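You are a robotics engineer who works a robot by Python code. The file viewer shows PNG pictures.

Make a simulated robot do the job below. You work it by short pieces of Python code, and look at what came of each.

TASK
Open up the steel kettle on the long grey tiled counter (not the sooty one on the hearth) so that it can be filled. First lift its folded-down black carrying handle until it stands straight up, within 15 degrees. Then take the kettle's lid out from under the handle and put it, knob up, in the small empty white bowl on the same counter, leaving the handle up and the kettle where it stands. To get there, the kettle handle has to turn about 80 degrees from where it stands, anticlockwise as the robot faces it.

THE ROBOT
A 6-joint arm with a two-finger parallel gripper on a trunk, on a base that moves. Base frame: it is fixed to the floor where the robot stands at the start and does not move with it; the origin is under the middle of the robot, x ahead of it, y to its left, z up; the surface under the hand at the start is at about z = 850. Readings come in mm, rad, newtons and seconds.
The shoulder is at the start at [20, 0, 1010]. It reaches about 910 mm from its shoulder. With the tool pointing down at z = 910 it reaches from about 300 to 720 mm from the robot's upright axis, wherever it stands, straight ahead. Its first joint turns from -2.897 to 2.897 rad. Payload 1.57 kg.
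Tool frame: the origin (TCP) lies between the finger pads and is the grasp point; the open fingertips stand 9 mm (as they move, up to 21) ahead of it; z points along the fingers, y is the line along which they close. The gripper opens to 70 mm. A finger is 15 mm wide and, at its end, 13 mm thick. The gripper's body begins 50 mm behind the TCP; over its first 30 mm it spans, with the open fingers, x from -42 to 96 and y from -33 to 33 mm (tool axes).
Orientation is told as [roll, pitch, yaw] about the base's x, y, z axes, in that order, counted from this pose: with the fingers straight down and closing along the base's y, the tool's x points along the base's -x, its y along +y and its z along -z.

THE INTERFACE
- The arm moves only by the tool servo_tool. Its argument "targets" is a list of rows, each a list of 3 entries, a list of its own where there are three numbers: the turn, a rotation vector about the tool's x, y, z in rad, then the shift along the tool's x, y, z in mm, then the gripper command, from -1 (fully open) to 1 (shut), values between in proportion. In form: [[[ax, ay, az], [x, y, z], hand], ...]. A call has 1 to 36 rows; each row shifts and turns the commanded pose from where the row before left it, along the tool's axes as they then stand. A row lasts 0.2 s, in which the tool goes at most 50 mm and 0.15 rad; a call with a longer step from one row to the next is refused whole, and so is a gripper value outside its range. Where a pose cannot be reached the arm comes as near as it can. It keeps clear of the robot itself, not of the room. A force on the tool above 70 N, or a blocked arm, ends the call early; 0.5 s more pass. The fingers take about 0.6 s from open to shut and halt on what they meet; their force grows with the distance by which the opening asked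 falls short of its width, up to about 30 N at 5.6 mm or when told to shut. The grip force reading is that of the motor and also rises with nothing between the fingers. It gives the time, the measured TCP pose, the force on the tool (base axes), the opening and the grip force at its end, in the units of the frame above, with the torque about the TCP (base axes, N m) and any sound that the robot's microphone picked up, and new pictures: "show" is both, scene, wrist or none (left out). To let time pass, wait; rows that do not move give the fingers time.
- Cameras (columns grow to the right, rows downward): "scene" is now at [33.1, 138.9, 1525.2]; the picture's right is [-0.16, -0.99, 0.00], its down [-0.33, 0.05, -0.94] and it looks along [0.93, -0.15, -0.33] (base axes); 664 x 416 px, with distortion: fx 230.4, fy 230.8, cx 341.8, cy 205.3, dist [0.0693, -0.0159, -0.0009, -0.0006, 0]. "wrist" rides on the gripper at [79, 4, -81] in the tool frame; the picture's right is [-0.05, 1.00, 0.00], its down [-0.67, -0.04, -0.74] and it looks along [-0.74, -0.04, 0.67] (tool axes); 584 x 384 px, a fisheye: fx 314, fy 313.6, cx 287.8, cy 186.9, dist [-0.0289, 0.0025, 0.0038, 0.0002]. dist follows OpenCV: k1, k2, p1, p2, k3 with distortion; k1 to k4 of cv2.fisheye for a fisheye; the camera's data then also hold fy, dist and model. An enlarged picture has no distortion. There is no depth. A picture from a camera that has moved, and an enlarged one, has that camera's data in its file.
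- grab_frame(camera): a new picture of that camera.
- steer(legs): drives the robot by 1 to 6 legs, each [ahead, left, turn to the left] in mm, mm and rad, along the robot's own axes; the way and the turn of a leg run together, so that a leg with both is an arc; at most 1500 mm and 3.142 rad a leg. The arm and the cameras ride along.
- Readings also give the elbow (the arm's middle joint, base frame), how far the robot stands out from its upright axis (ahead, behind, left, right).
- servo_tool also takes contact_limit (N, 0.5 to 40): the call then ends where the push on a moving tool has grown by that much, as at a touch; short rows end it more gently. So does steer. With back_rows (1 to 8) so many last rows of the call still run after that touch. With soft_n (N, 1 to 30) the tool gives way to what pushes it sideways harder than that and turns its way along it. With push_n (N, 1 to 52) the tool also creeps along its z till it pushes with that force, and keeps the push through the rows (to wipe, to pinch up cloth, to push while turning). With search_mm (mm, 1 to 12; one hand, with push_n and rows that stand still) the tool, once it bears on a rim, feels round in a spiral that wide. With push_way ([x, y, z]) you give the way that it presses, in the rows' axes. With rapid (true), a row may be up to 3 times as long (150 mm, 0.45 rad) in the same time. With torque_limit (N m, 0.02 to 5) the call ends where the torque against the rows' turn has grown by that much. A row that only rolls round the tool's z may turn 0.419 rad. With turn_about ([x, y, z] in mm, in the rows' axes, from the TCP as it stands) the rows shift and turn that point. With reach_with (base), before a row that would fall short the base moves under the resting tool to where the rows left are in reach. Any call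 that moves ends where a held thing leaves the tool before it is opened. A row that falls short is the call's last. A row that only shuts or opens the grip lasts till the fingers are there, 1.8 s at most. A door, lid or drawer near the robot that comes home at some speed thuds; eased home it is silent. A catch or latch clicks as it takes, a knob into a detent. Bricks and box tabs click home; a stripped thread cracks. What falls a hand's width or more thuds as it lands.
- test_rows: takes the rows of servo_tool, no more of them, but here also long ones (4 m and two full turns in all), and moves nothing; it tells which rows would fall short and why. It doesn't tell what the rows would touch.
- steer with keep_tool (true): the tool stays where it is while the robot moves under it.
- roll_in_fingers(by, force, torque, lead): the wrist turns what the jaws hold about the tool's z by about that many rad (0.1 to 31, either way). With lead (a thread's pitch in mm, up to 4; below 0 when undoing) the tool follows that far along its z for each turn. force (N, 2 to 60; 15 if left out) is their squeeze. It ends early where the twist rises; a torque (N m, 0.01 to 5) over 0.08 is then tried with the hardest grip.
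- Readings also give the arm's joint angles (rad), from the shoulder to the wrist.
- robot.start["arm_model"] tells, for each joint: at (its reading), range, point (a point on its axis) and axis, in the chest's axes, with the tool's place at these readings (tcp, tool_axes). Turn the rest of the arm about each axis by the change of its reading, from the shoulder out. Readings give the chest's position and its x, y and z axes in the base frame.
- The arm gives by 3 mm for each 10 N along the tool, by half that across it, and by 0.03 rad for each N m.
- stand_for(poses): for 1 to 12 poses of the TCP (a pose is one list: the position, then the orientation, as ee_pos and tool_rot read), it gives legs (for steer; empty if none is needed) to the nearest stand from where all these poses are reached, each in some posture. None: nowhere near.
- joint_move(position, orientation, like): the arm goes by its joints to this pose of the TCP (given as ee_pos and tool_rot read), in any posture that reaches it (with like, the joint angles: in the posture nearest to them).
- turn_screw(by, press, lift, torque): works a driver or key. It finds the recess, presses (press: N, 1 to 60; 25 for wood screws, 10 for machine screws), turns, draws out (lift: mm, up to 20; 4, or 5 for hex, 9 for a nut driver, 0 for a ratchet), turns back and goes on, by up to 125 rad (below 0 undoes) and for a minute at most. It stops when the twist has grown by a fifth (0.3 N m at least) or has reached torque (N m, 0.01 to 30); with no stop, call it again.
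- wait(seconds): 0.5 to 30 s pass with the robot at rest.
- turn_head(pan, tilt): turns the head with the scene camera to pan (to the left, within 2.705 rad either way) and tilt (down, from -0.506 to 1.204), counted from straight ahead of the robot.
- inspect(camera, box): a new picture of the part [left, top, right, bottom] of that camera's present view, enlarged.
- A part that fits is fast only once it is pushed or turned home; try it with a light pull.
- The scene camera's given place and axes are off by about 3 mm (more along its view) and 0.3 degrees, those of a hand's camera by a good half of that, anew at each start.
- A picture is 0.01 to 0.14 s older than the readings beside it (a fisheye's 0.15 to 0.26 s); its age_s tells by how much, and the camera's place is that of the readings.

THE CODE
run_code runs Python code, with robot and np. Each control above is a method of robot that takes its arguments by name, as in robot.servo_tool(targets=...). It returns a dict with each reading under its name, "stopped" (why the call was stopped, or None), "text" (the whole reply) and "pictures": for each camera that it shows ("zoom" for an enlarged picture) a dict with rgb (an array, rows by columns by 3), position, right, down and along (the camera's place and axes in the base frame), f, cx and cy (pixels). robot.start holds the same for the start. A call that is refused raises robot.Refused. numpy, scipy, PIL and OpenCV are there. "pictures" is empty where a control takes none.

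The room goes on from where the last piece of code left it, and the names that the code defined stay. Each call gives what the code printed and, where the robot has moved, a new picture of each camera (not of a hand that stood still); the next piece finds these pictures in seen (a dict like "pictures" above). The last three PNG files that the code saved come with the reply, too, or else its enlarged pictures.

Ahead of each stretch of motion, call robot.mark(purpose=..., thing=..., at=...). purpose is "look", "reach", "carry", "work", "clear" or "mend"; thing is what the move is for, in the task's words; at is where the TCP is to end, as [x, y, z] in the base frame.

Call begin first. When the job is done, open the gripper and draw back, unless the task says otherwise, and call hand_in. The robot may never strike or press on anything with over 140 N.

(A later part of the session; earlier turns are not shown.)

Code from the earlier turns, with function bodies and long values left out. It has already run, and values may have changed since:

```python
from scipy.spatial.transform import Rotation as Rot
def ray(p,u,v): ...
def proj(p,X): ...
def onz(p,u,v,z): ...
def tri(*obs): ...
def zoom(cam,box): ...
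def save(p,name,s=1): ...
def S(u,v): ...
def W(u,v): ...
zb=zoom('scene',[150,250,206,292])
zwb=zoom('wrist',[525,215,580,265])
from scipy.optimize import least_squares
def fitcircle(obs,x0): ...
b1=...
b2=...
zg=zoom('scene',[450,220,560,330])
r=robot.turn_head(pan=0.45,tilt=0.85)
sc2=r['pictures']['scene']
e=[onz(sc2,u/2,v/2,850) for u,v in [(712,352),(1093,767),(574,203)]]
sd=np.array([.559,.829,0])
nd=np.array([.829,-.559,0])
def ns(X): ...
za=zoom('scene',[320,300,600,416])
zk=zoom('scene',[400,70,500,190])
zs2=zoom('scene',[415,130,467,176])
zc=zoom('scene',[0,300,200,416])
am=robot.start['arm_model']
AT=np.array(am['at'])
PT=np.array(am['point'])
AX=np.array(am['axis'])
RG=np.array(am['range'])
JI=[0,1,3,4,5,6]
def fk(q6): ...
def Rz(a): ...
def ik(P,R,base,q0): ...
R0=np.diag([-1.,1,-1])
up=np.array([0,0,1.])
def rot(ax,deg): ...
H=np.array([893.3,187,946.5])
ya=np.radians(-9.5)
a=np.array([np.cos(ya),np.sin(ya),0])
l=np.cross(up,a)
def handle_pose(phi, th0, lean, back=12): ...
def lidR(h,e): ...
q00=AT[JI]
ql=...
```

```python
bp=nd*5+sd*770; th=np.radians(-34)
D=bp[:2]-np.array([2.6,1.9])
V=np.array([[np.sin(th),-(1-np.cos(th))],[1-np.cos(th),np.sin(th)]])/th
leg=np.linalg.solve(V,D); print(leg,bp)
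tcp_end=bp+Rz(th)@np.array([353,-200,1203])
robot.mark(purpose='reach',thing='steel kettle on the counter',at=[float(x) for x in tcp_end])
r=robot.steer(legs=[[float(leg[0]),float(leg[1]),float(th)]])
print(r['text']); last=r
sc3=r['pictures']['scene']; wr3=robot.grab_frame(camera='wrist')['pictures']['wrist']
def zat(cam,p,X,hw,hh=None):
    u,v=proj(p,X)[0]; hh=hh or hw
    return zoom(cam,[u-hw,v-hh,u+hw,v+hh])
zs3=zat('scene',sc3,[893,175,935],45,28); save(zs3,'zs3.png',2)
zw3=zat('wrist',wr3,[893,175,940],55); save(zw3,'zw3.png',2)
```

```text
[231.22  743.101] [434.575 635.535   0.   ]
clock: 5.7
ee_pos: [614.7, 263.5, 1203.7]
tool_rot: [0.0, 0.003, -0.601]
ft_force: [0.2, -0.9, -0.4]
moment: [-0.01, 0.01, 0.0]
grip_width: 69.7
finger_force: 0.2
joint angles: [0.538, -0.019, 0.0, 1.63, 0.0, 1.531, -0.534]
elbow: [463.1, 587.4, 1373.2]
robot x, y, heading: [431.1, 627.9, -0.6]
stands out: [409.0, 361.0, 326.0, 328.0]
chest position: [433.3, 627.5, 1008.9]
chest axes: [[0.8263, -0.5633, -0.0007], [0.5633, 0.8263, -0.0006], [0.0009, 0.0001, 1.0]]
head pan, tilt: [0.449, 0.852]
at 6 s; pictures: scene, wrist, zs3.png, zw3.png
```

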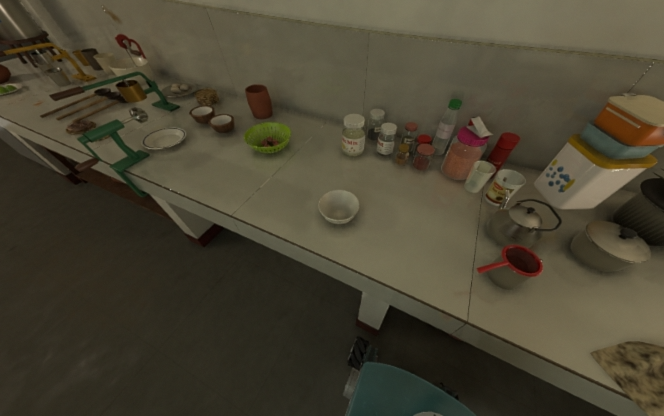

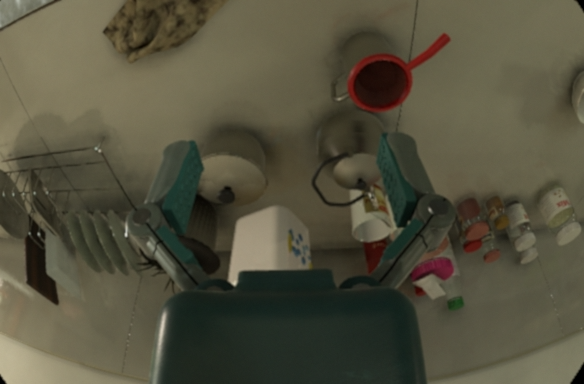

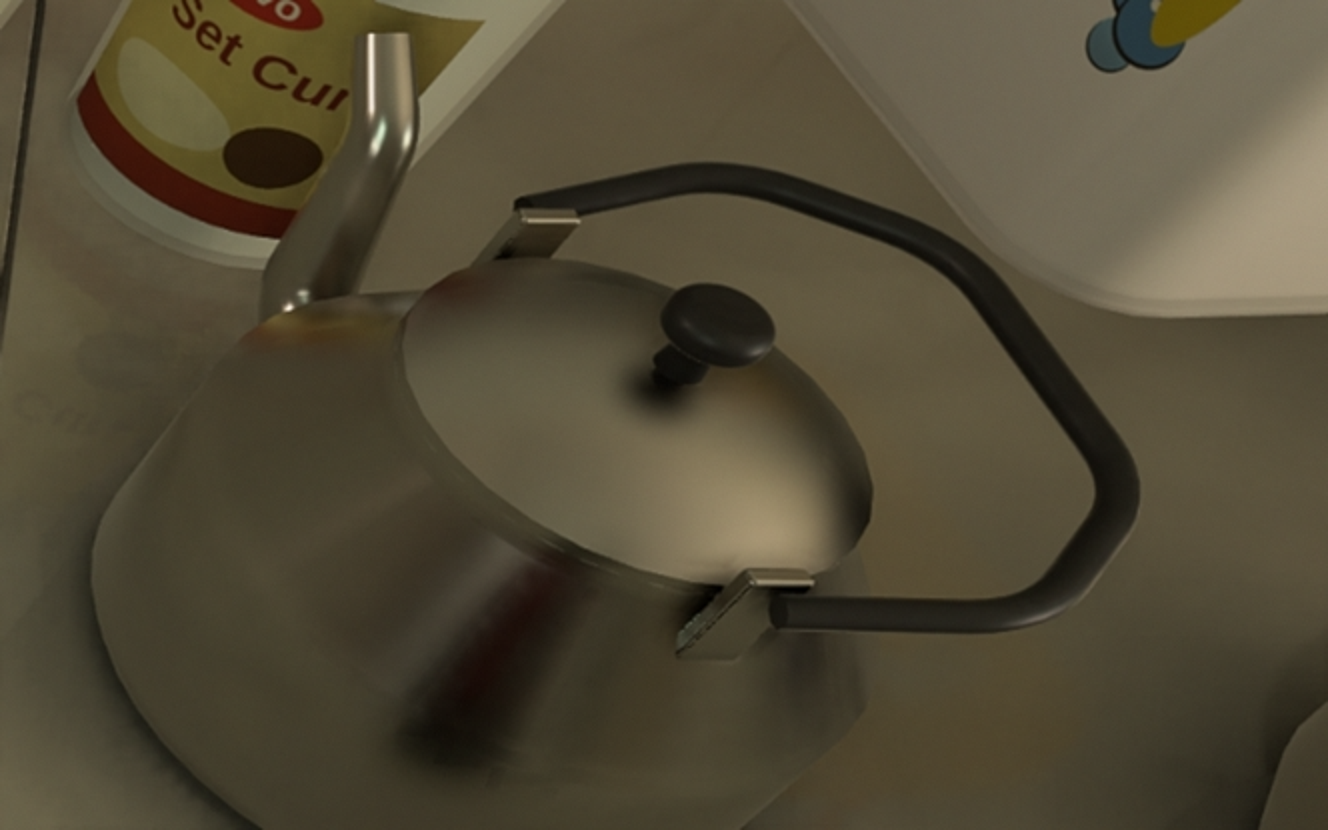

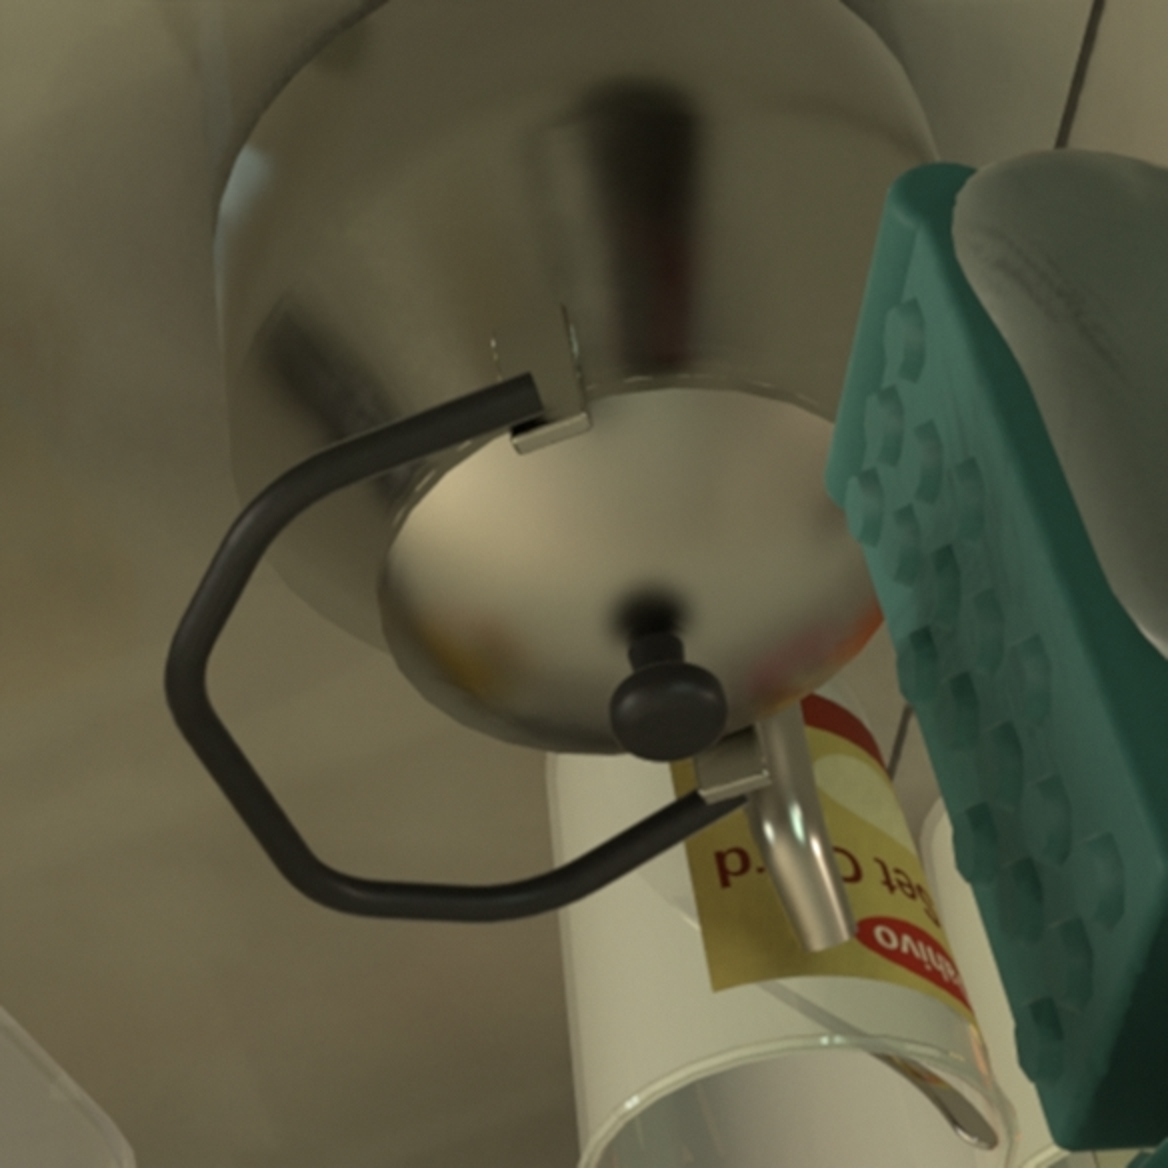

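```python
def S3(u,v): return (zs3,u/2,v/2)
def W3(u,v): return (zw3,u/2,v/2)
obs=dict(knob=[S(603,236),W(473,560),S3(718,325),W3(668,710)],
 nlug=[S(575,414),W(565,357),S3(781,577),W3(553,435)],
 flug=[S(638,201),W(313,578),S3(548,215),W3(735,790)],
 nend=[S(570,438),W(583,326),S3(778,610),W3(535,394)],
 spout=[S(678,106),W(150,670),S3(384,35),W3(833,944)],
 nb1=[S(722,428),W(425,329),S3(1030,616),W3(275,497)],
 fb1=[S(795,175),W(120,600),S3(725,175),W3(530,903)],
 nb2=[S(862,345),W(195,422),S3(1120,490),W3(184,690)],
 fb2=[S(888,212),W(65,560),S3(945,250),W3(330,890)])
for k,o in obs.items(): print(k,'now',*tri(*o[2:]),' wrist',*tri(o[1],o[3]),' scene',*tri(o[0],o[2]),' all',*tri(*o))
zb3=zat('scene',sc3,[1047,707,890],40,25); save(zb3,'zb3.png',2)
lid1=np.array([(403,345),(440,283),(540,257),(670,287),(820,390),(872,495),(845,555),(660,578),(540,530),(440,440)])/2
lid2=np.array([(382,600),(420,495),(600,397),(700,388),(800,408),(860,660),(800,700),(580,751),(480,728),(410,670)])/2
print('lid',fitcircle([(zs3,lid1),(zw3,lid2)],[893,187,940,41]))
```

```text
knob now [894.442 188.535 969.137] [1.3, 1.3]  wrist [895.592 187.91  970.585] [0.6, 0.6]  scene [894.544 187.652 967.366] [0.3, 0.3]  all [894.893 187.947 969.166] [1.5, 2.2, 1.8, 0.9]
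nlug now [849.796 196.138 950.641] [1.7, 1.7]  wrist [851.635 195.347 951.309] [0.2, 0.2]  scene [849.638 194.714 947.635] [0.0, 0.0]  all [850.393 195.199 949.744] [2.2, 2.1, 1.8, 1.8]
flug now [939.651 180.76  949.829] [1.6, 1.6]  wrist [940.161 180.346 951.623] [0.2, 0.2]  scene [939.392 180.439 948.138] [0.3, 0.3]  all [939.688 180.568 950.006] [1.5, 1.9, 1.8, 1.4]
nend now [845.918 196.107 945.29 ] [1.6, 1.6]  wrist [844.574 196.605 949.054] [0.1, 0.1]  scene [845.116 196.11  943.927] [0.2, 0.2]  all [844.867 196.772 946.586] [2.0, 2.0, 1.8, 1.7]
spout now [1000.276  171.765  940.236] [1.7, 1.7]  wrist [1002.401  170.701  941.558] [0.8, 0.8]  scene [1000.88   170.595  938.071] [0.7, 0.7]  all [1001.288  170.793  940.1  ] [1.4, 2.6, 2.4, 1.1]
nb1 now [834.46  157.723 951.815] [1.9, 1.9]  wrist [832.412 158.953 956.309] [0.5, 0.5]  scene [832.668 159.479 951.559] [0.1, 0.1]  all [832.768 159.5   953.812] [1.8, 1.6, 1.9, 2.3]
fb1 now [942.77  140.188 952.04 ] [1.7, 1.7]  wrist [943.032 139.892 954.084] [0.2, 0.2]  scene [943.015 139.047 949.566] [0.2, 0.2]  all [942.742 139.814 952.141] [2.0, 2.1, 1.9, 1.5]
nb2 now [854.668 127.432 958.58 ] [2.4, 2.4]  wrist [858.779 125.08  958.446] [0.7, 0.7]  scene [854.901 125.148 955.065] [0.6, 0.6]  all [856.568 125.141 956.99 ] [2.0, 3.2, 3.1, 2.0]
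fb2 now [913.035 117.893 957.851] [1.2, 1.2]  wrist [913.881 117.383 959.112] [0.4, 0.4]  scene [913.888 115.563 954.691] [0.0, 0.0]  all [913.412 116.892 957.38 ] [2.4, 2.2, 1.4, 1.3]
lid (array([895.187, 188.864, 941.589,  41.168]), np.float64(3.8047122116249366))
at 6 s; pictures: zb3.png
```

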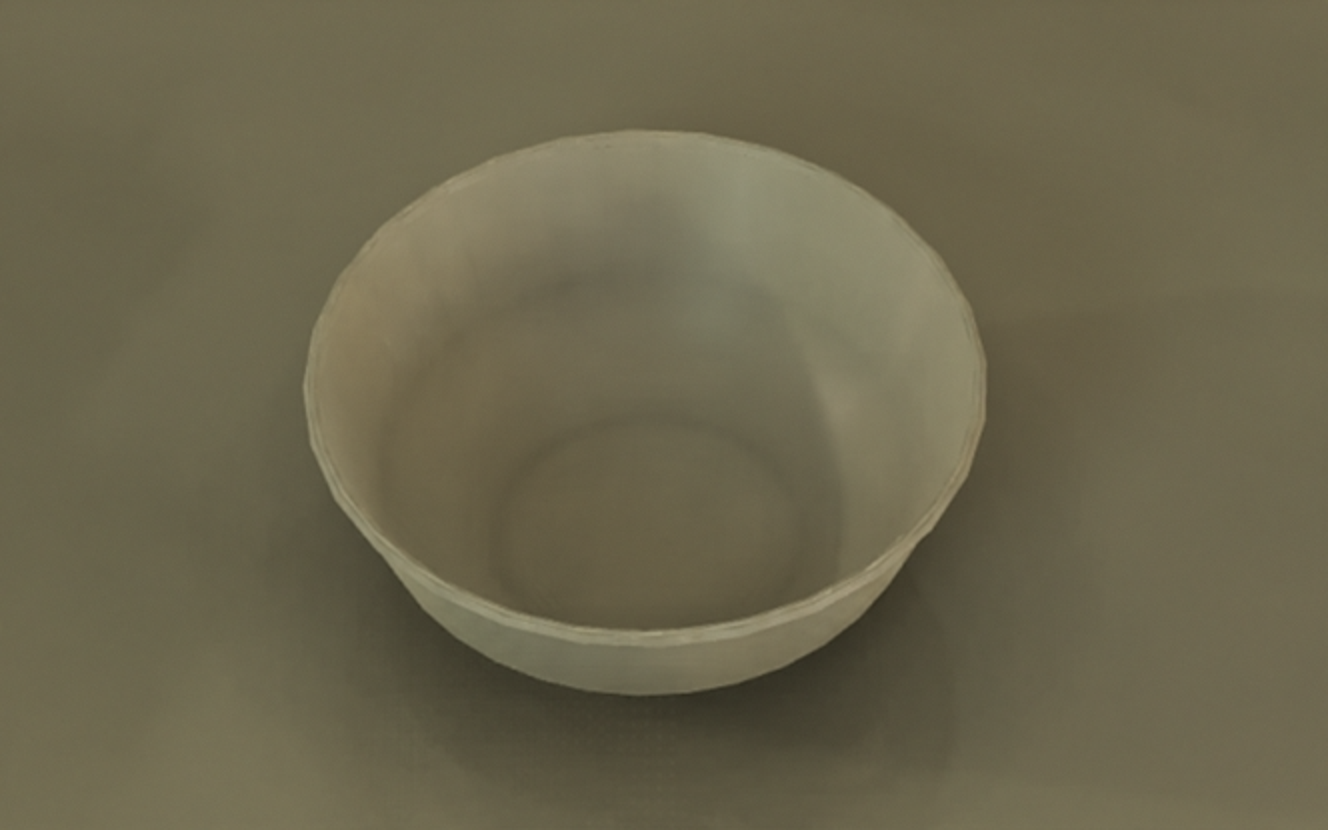

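```python
b3=np.array([(304,388),(335,295),(440,185),(560,139),(650,129),(760,146),(880,204),(960,292),(987,390),(960,490),(860,578),(740,626),(640,636),(520,620),(400,558),(330,475)])/2
print('rim',fitcircle([(zb,b1),(zwb,b2),(zb3,b3)],[1047,710,903,70]))
print('rim',fitcircle([(zb,b1),(zb3,b3)],[1047,710,903,70]))
for z in (853,856,860): print(z,onz(zb3,648/2,418/2,z),onz(zb3,498/2,535/2,z),onz(zb3,800/2,535/2,z))
from scipy.spatial.transform import Slerp
from scipy.interpolate import CubicSpline, PchipInterpolator
def pose(r): return np.array(r['ee_pos'],float),Rot.from_euler('xyz',r['tool_rot']).as_matrix()@R0
def g(w): return float(np.clip(1-2*w/70,-1,1))
def rows_from(start,seq):
    P,R=start;rows=[]
    for P2,R2,w in seq:
        rows.append([[float(x) for x in Rot.from_matrix(R.T@R2).as_rotvec()],[float(x) for x in R.T@(P2-P)],g(w)]);P,R=P2,R2
    return rows
def bez(pts,t):
    pts=[np.array(p,float) for p in pts]
    while len(pts)>1: pts=[(1-t)*p+t*q for p,q in zip(pts[:-1],pts[1:])]
    return pts[0]
def slerp(Ra,Rb,t): return Ra@Rot.from_rotvec(t*Rot.from_matrix(Ra.T@Rb).as_rotvec()).as_matrix()
def ease(t): t=np.clip(t,0,1); return t*t*(3-2*t)
def stats(rows): return len(rows),max(np.linalg.norm(x[0]) for x in rows),max(np.linalg.norm(x[1]) for x in rows)
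H=np.array([895.3,188,946.]);ya=np.radians(-9.3)
a=np.array([np.cos(ya),np.sin(ya),0]);l=np.cross(up,a)
Pg,Rg=handle_pose(10,20,12,back=11)
Ppre=Pg-45*Rg[:,2]
P,R=pose(last);N=16
seq=[(bez([P,Ppre-110*Rg[:,2],Ppre],ease(i/N)),slerp(R,Rg,ease(i/N*1.15)),70+(28-70)*min(1,i/10)) for i in range(1,N+1)]
rows=rows_from((P,R),seq);print(stats(rows),Ppre,Pg)
arc=[(Pg,Rg,28)]+[(*handle_pose(p,20,12,11),4) for p in np.linspace(10,90,11)[1:]]
print(robot.test_rows(targets=rows_from((P,R),seq+arc))['text'])
base=[433.3,627.5,-0.598];q=np.array([0.538,-0.019,1.63,0,1.531,-0.534])
for p_,r_,w in seq+arc:
    q,er=ik(p_,r_,base,q);print(p_.round(0),q,round(er,1))
print(last.keys())
```

```text
rim (array([1050.224,  710.712,  906.007,   67.882]), np.float64(3.0812080244397473))
rim (array([1051.537,  710.992,  904.006,   67.885]), np.float64(1.3893924577077053))
853 [1082.029  706.957  853.   ] [1054.579  742.728  853.   ] [1045.151  679.916  853.   ]
856 [1079.47   707.295  856.   ] [1052.152  742.895  856.   ] [1042.769  680.384  856.   ]
860 [1076.059  707.745  860.   ] [1048.916  743.117  860.   ] [1039.593  681.007  860.   ]
(16, np.float64(0.06097636119860706), np.float64(39.88494480482095)) [ 869.801  104.335 1009.455] [881.467 117.679 968.092]
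every row is in reach
[ 620.  259. 1202.] [ 0.529 -0.001  1.619  0.004  1.528 -0.532] 0.0
[ 634.  247. 1196.] [ 0.518  0.047  1.582  0.021  1.521 -0.538] 0.0
[ 655.  230. 1186.] [ 0.504  0.119  1.522  0.046  1.513 -0.551] 0.0
[ 681.  209. 1174.] [ 0.488  0.209  1.442  0.078  1.51  -0.57 ] 0.0
[ 709.  187. 1160.] [ 0.473  0.312  1.344  0.116  1.513 -0.595] 0.0
[ 738.  165. 1144.] [ 0.459  0.422  1.232  0.157  1.526 -0.624] 0.0
[ 766.  145. 1127.] [ 0.447  0.533  1.111  0.199  1.546 -0.655] 0.0
[ 792.  128. 1109.] [ 0.438  0.641  0.989  0.241  1.573 -0.685] 0.0
[ 814.  115. 1090.] [ 0.429  0.741  0.873  0.28   1.601 -0.713] 0.0
[ 832.  106. 1073.] [ 0.422  0.828  0.772  0.316  1.627 -0.738] 0.0
[ 846.  101. 1056.] [ 0.416  0.897  0.699  0.346  1.642 -0.76 ] 0.0
[ 856.  100. 1041.] [ 0.411  0.942  0.662  0.369  1.644 -0.78 ] 0.0
[ 863.  100. 1028.] [ 0.405  0.964  0.658  0.384  1.632 -0.797] 0.0
[ 867.  102. 1018.] [ 0.4    0.969  0.678  0.388  1.609 -0.806] 0.0
[ 869.  104. 1012.] [ 0.396  0.967  0.7    0.388  1.59  -0.81 ] 0.0
[ 870.  104. 1009.] [ 0.395  0.966  0.709  0.389  1.582 -0.811] 0.0
[881. 118. 968.] [ 0.369  0.955  0.845  0.394  1.457 -0.836] 0.0
[882. 121. 978.] [ 0.339  0.858  0.977  0.305  1.312 -0.832] 0.0
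[883. 126. 987.] [ 0.304  0.772  1.098  0.208  1.17  -0.804] 0.0
[884. 133. 995.] [ 0.265  0.695  1.21   0.095  1.034 -0.748] 0.0
[ 885.  140. 1003.] [ 0.222  0.628  1.315 -0.043  0.906 -0.658] 0.0
[ 886.  148. 1009.] [ 0.175  0.572  1.412 -0.219  0.795 -0.523] 0.0
[ 888.  157. 1014.] [ 0.127  0.527  1.503 -0.441  0.709 -0.336] 0.0
[ 890.  167. 1018.] [ 0.076  0.495  1.586 -0.709  0.661 -0.098] 0.0
[ 891.  177. 1020.] [ 0.026  0.476  1.66  -0.998  0.661  0.165] 0.0
[ 893.  187. 1021.] [-0.023  0.471  1.726 -1.267  0.711  0.412] 0.0
[ 895.  198. 1020.] [-0.069  0.481  1.783 -1.489  0.802  0.615] 0.0
dict_keys(['stopped', 'text', 'clock', 'ee_pos', 'tool_rot', 'ft_force', 'moment', 'grip_width', 'finger_force', 'joint angles', 'elbow', 'robot x, y, heading', 'stands out', 'chest position', 'chest axes', 'head pan, tilt', 'pictures'])
at 6 s; pictures: scene, wrist
```

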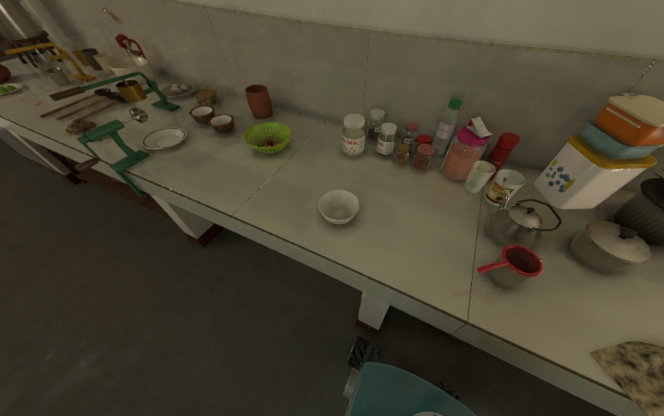

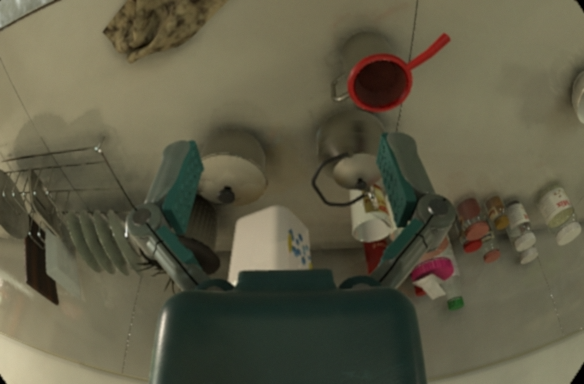

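```python
robot.mark(purpose='reach',thing='black carrying handle of the kettle',at=[float(x) for x in Pg])
r=robot.servo_tool(targets=rows,show='both');print(r['text']);last=r
P,R=pose(r);print(P-Ppre,Rot.from_matrix(R.T@Rg).as_rotvec())
wr4=robot.grab_frame(camera='wrist')['pictures']['wrist']
zw4=zoom('wrist',[230,0,460,230]);save(zw4,'zw4.png',2)
zs4=zat('scene',r['pictures']['scene'],[880,140,975],60,38); save(zs4,'zs4.png',2)
```

```text
clock: 9.7
ee_pos: [867.7, 104.7, 1010.7]
tool_rot: [0.356, -0.199, -0.24]
ft_force: [-0.5, 0.2, 0.4]
moment: [0.03, 0.01, -0.02]
grip_width: 28.2
finger_force: 0.1
joint angles: [0.398, 0.948, 0.0, 0.733, 0.389, 1.573, -0.815]
elbow: [621.3, 351.4, 1190.3]
joints allow a turn about the tool's z of: [3.665, -2.094]
robot x, y, heading: [431.4, 628.4, -0.6]
stands out: [701.0, 361.0, 326.0, 328.0]
chest position: [432.7, 627.3, 1008.3]
chest axes: [[0.8263, -0.5632, -0.0018], [0.5632, 0.8263, 0.0003], [0.0013, -0.0012, 1.0]]
head pan, tilt: [0.449, 0.852]
[-2.101  0.365  1.245] [-0.001  0.004 -0.004]
at 10 s; pictures: scene, wrist, zw4.png, zs4.png
```

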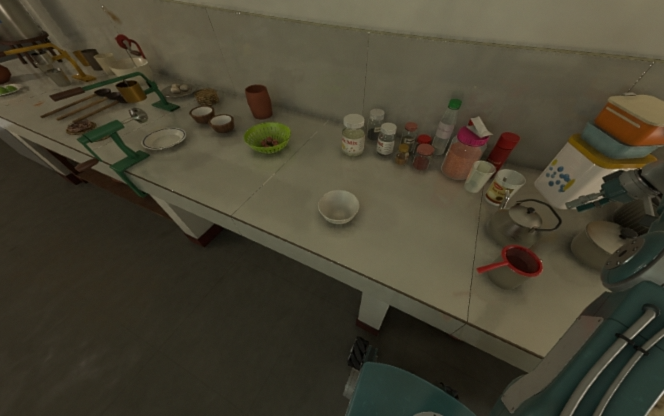

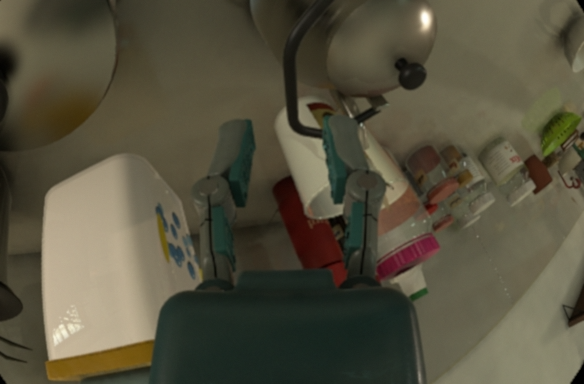

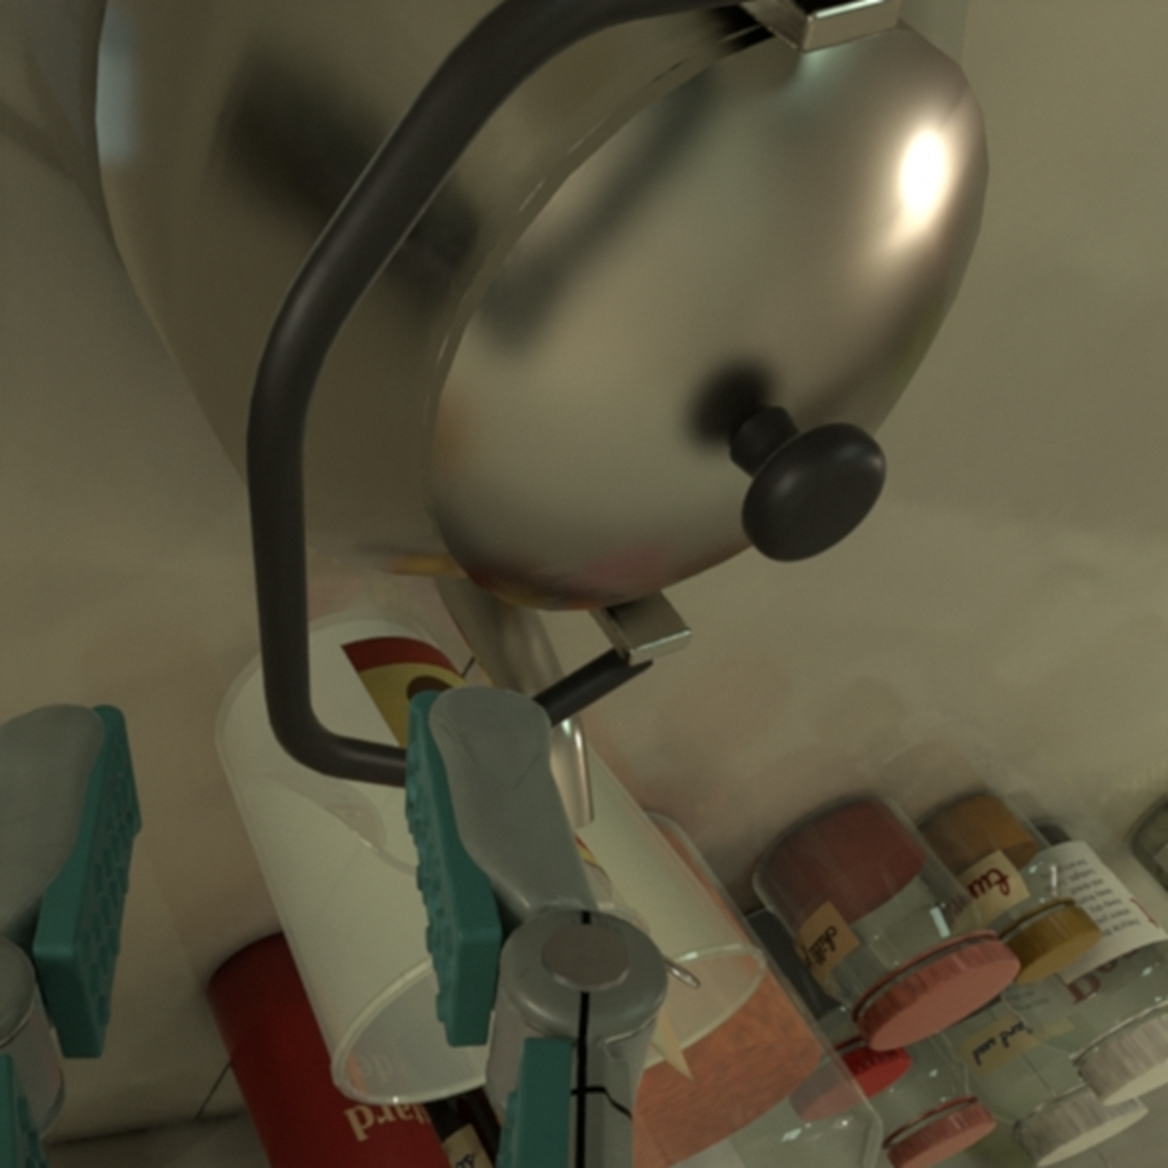

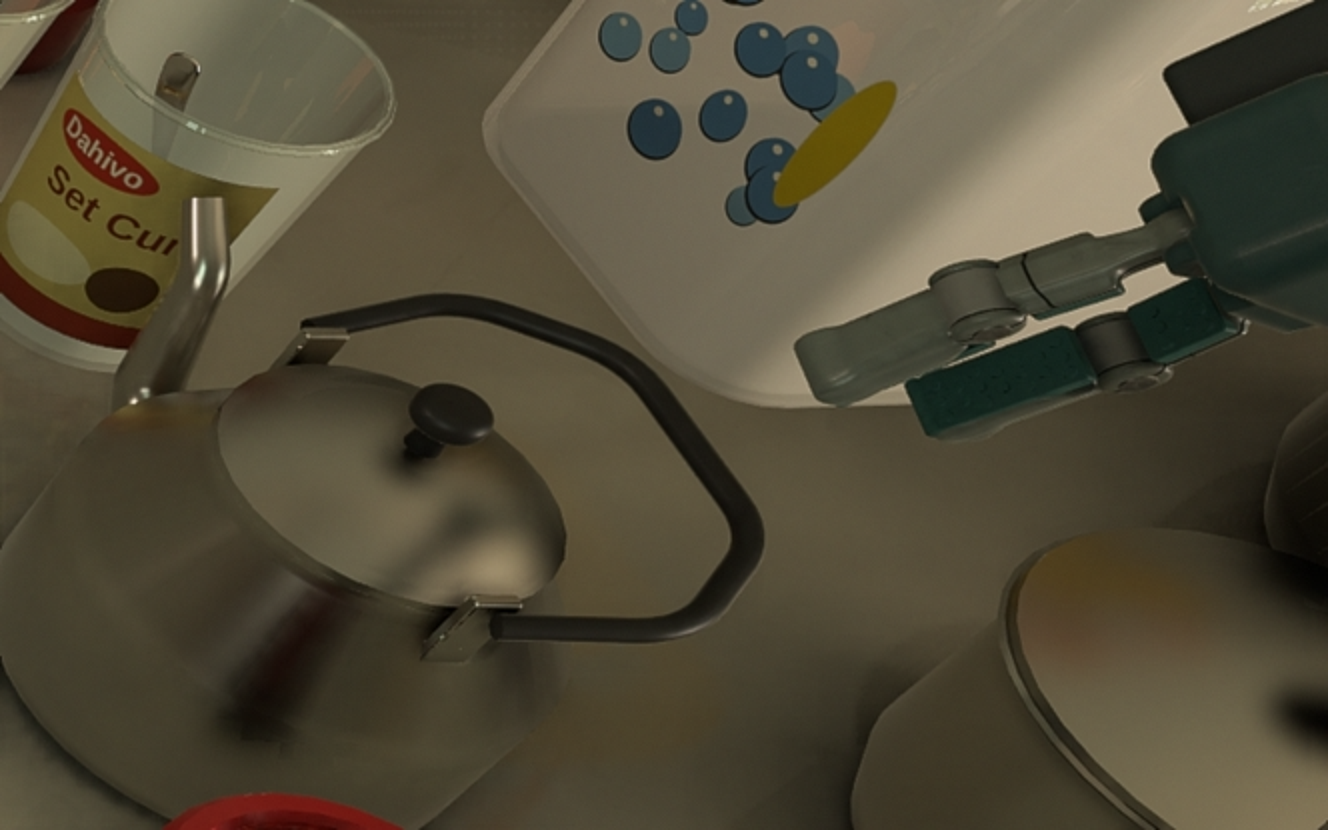

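```python
def W4(u,v): return (zw4,u/2,v/2)
def S4(u,v): return (zs4,u/2,v/2)
P,R=pose(last)
def T(X): return R.T@(X-P)
def ontool(ob,ax,val):
    o,d=ray(*ob);o=T(o);d=R.T@d;return o+d*(val-o[ax])/d[ax]
for n,ob,x in [('Ltip near',W4(120,710),7.5),('Rtip near',W4(410,696),7.5),('Ltip far',W4(141,828),-7.5),('Rtip far',W4(405,808),-7.5),('Lb near',W4(80,955),7.5),('Rb near',W4(455,935),7.5),('Lb far',W4(101,1056),-7.5),('Rb far',W4(447,1043),-7.5)]:
    print(n,ontool(ob,0,x))
print('scene pad tip corners',ontool(S4(905,382),1,-14.1),ontool(S4(928,436),1,-14.1))
for k,o in dict(knob=W4(814,491),nlug=W4(852,22),flug=W4(660,646),spout=W4(578,822),nb2=W4(280,370),fb2=W4(297,738)).items():
    X,e=tri(obs[k][1],obs[k][3],o);X2,e2=tri(obs[k][2],obs[k][3],o);print(k,X,e,T(X),X2,e2)
for v,u in [(450,275),(550,279),(680,286)]:
    X=onz(*W4(u,v),958.5);print(X,T(X),(X-H)@l)
o1,d1=ray(*W4(253,550));o2,d2=ray(*W4(305,548));print('bar dia',np.linalg.norm(d1-d2)*np.linalg.norm(onz(*W4(279,550),958.5)-o1))
o1,d1=ray(*W4(752,539));o2,d2=ray(*W4(876,443));print('knob dia',np.linalg.norm(d1-d2)*np.linalg.norm(np.array([895.3,188,970])-o1))
o1,d1=ray(*W4(778,447));o2,d2=ray(*W4(850,536));print('knob minor',np.linalg.norm(d1-d2)*np.linalg.norm(np.array([895.3,188,970])-o1),d1)
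```

```text
Ltip near [  7.5   -13.855  18.487]
Rtip near [ 7.5   14.393 18.711]
Ltip far [ -7.5   -13.711  18.216]
Rtip far [-7.5   14.456 19.749]
Lb near [  7.5   -14.442 -14.138]
Rb near [  7.5    15.467 -13.418]
Lb far [ -7.5   -15.199 -12.575]
Rb far [ -7.5    15.784 -12.373]
scene pad tip corners [ -1.557 -14.1    17.14 ] [ 13.647 -14.1    17.355]
knob [895.235 188.206 971.284] [0.8, 0.9, 0.9] [ 1.032 68.22  68.045] [894.421 189.017 970.5  ] [2.2, 0.7, 1.8]
nlug [852.075 195.738 951.763] [0.6, 0.8, 1.3] [47.742 61.804 76.854] [850.803 196.207 951.338] [2.9, 0.8, 2.4]
flug [939.471 180.824 952.381] [0.9, 0.3, 1.1] [-39.071  61.815  94.865] [938.794 181.787 951.702] [2.3, 1.2, 1.4]
spout [1001.132  171.648  942.344] [1.8, 0.7, 2.0] [-97.936  59.493 117.591] [998.907 173.008 942.26 ] [2.3, 1.5, 1.1]
nb2 [857.919 126.324 959.091] [1.9, 0.7, 2.2] [24.554  0.884 51.216] [854.967 127.967 959.621] [3.1, 1.7, 1.7]
fb2 [913.858 117.924 959.343] [0.7, 0.6, 1.0] [-30.716   1.905  63.213] [912.564 118.747 959.235] [1.8, 0.9, 1.2]
[867.061 126.043 958.5  ] [15.901  1.847 54.079] -65.70618864388807
[880.778 123.576 958.5  ] [ 2.265  1.699 56.957] -65.92433527105591
[902.844 119.872 958.5  ] [-19.608   1.705  61.666] -66.01349524988976
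bar dia 6.305430605950408
knob dia 17.01067626760549
knob minor 14.433932546775111 [ 0.665  0.466 -0.584]
at 10 s; pictures: none, as the robot has not moved
```

```python
H=np.array([895.2,188.2,947.3]);RH=67.2
def handle_pose(phi,th0=20,lean=12,back=11):
    R=rot(a,th0)@rot(l,-lean)@Rz(ya)@R0
    bar=H+RH*(-l*np.cos(np.radians(10))+up*np.sin(np.radians(10)))
    P=bar-back*R[:,2];Q=rot(a,-(phi-10))
    return H+Q@(P-H),Q@R
Pg,Rg=handle_pose(10)
P,R=pose(last);N=5
seq=[(P+(Pg-P)*ease(i/N),slerp(R,Rg,ease(i/N)),28-(10*i/N)) for i in range(1,N+1)]
robot.mark(purpose='reach',thing='black carrying handle of the kettle',at=[float(x) for x in Pg])
r=robot.servo_tool(targets=rows_from((P,R),seq),show='both');print(r['text']);last=r
P,R=pose(r);print(P-Pg,R.T@(P-Pg),Rot.from_matrix(R.T@Rg).as_rotvec())
zw5=zoom('wrist',[230,20,490,280]);save(zw5,'zw5.png',2)
zs5=zat('scene',r['pictures']['scene'],[880,140,975],60,38); save(zs5,'zs5.png',2)
```

```text
clock: 11.3
ee_pos: [881.0, 120.6, 969.5]
tool_rot: [0.358, -0.196, -0.228]
ft_force: [0.2, -0.1, 0.8]
moment: [0.0, 0.02, -0.02]
grip_width: 17.2
finger_force: 0.1
joint angles: [0.367, 0.946, 0.0, 0.853, 0.394, 1.459, -0.84]
elbow: [627.6, 359.1, 1193.1]
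joints allow a turn about the tool's z of: [3.84, -2.094]
robot x, y, heading: [431.4, 628.4, -0.6]
stands out: [705.0, 361.0, 326.0, 328.0]
chest position: [432.7, 627.4, 1008.3]
chest axes: [[0.8263, -0.5632, -0.0018], [0.5632, 0.8263, 0.0002], [0.0014, -0.0012, 1.0]]
head pan, tilt: [0.449, 0.852]
[-0.654  0.971  0.42 ] [ 0.758  0.951 -0.262] [ 0.003 -0.003  0.006]
at 11 s; pictures: scene, wrist, zw5.png, zs5.png
```

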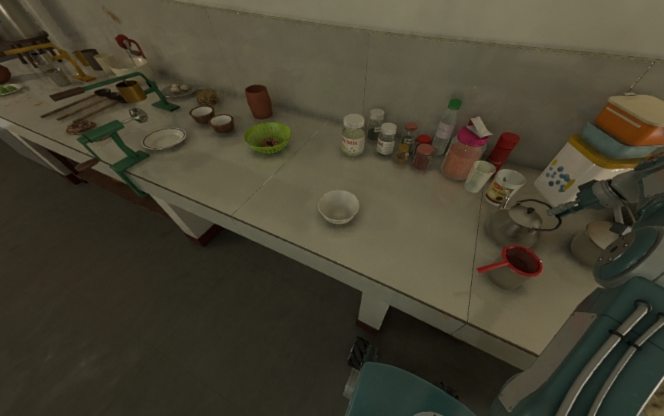

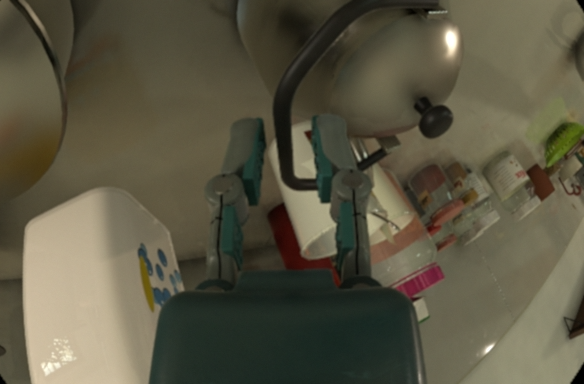

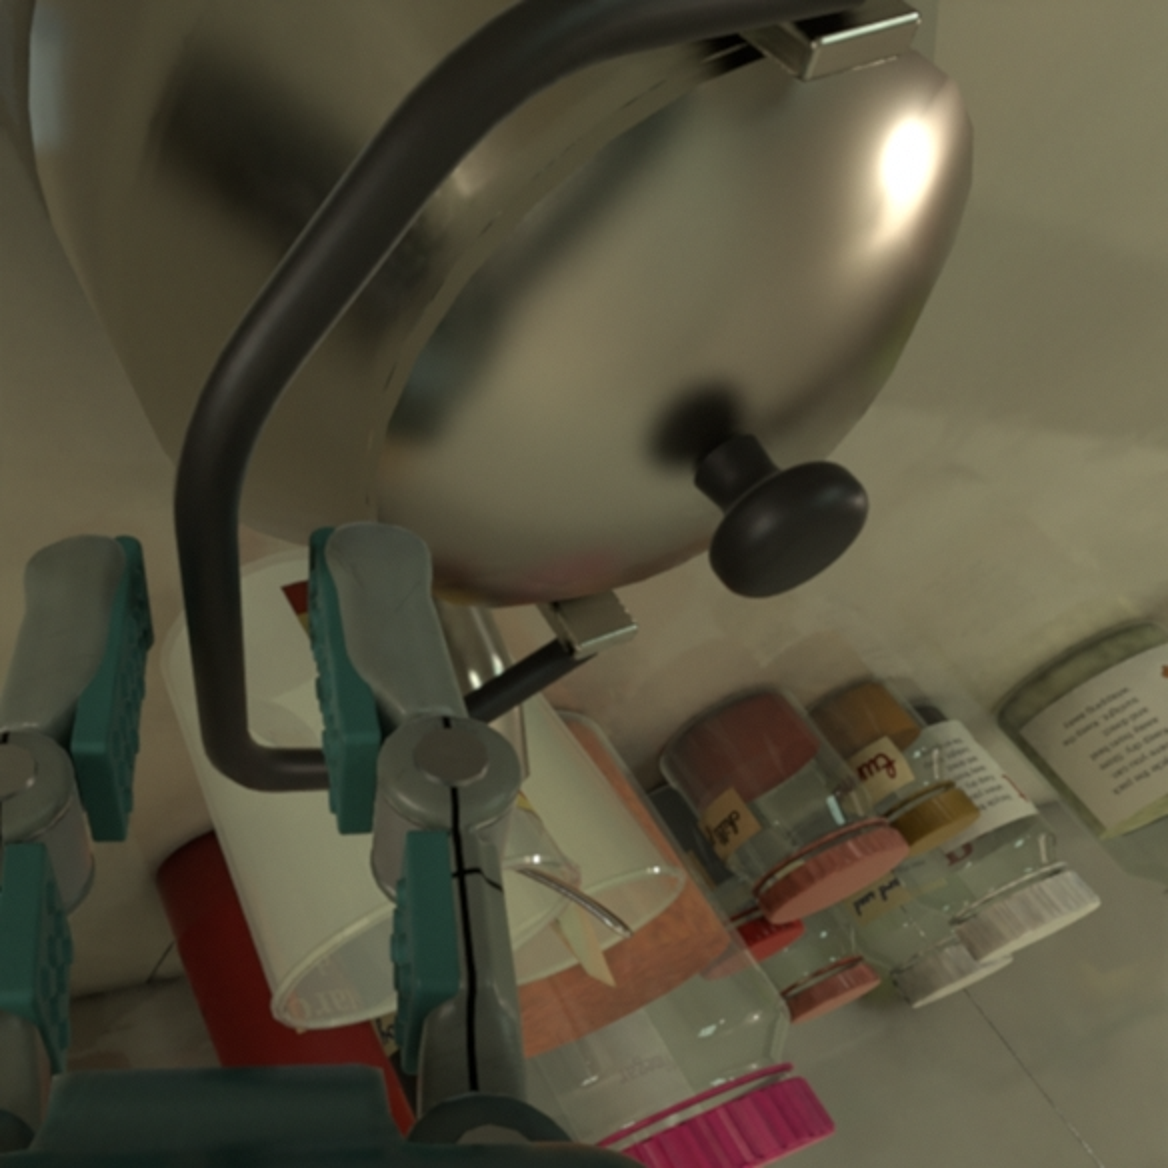

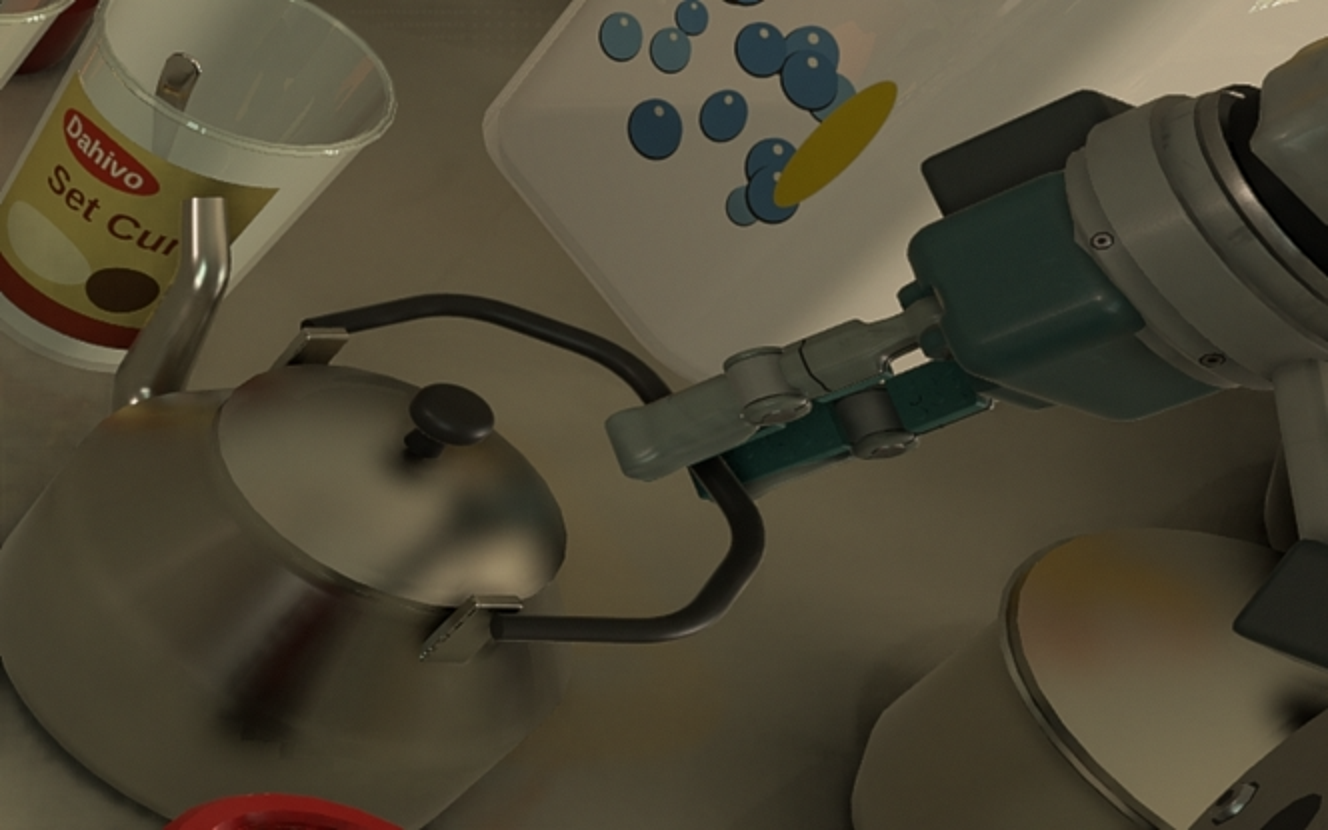

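```python
def W5(u,v): return (zw5,u/2,v/2)
for k,o4,o5 in [('knob',W4(814,491),W5(788,529)),('nlug',W4(852,22),W5(862,47)),('flug',W4(660,646),W5(607,642))]:
    print(k,tri(obs[k][3],o4,o5),tri(o4,o5))
print(T(onz(*W5(216,620),959)))
robot.mark(purpose='reach',thing='black carrying handle of the kettle',at=[float(x) for x in Pg])
r=robot.servo_tool(targets=[[[0,0,0],[0,-1.2,1.0],g(2.5)],[[0,0,0],[0,0,0],g(2.5)],[[0,0,0],[0,0,0],g(2.5)]]);print(r['text']);last=r
P,R=pose(r);print(P-Pg,R.T@(P-Pg),Rot.from_matrix(R.T@Rg).as_rotvec())
zw6=zoom('wrist',[230,20,490,280]);save(zw6,'zw6.png',2)
zs6=zat('scene',sc3,[880,140,975],60,38); save(zs6,'zs6.png',2)
```

```text
knob (array([894.82 , 188.562, 970.763]), [0.3, 1.4, 1.1]) (array([906.568, 196.518, 963.036]), [0.0, 0.0])
nlug (array([851.882, 195.705, 951.998]), [0.8, 1.3, 0.5]) (array([859.679, 204.555, 942.392]), [0.2, 0.2])
flug (array([938.142, 181.344, 952.663]), [0.5, 1.0, 1.3]) (array([951.617, 187.54 , 944.32 ]), [0.0, 0.0])
[ 3.533 -0.953 10.324]
clock: 12.3
ee_pos: [881.7, 118.5, 968.6]
tool_rot: [0.362, -0.195, -0.227]
ft_force: [-1.0, -0.2, 0.0]
mean force: [-0.78, 0.72, 0.49]
moment: [-0.04, -0.03, 0.05]
grip_width: 6.8
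finger_force: 28.9
joint angles: [0.368, 0.953, 0.0, 0.843, 0.396, 1.464, -0.841]
elbow: [627.2, 355.4, 1189.8]
joints allow a turn about the tool's z of: [3.84, -2.094]
robot x, y, heading: [431.4, 628.4, -0.6]
stands out: [706.0, 361.0, 326.0, 328.0]
chest position: [432.7, 627.4, 1008.3]
chest axes: [[0.8263, -0.5632, -0.0018], [0.5632, 0.8263, 0.0002], [0.0013, -0.0012, 1.0]]
head pan, tilt: [0.449, 0.852]
[ 0.046 -1.129 -0.48 ] [-0.201 -1.206  0.109] [ 0.007 -0.004  0.007]
at 12 s; pictures: scene, wrist, zw6.png, zs6.png
```

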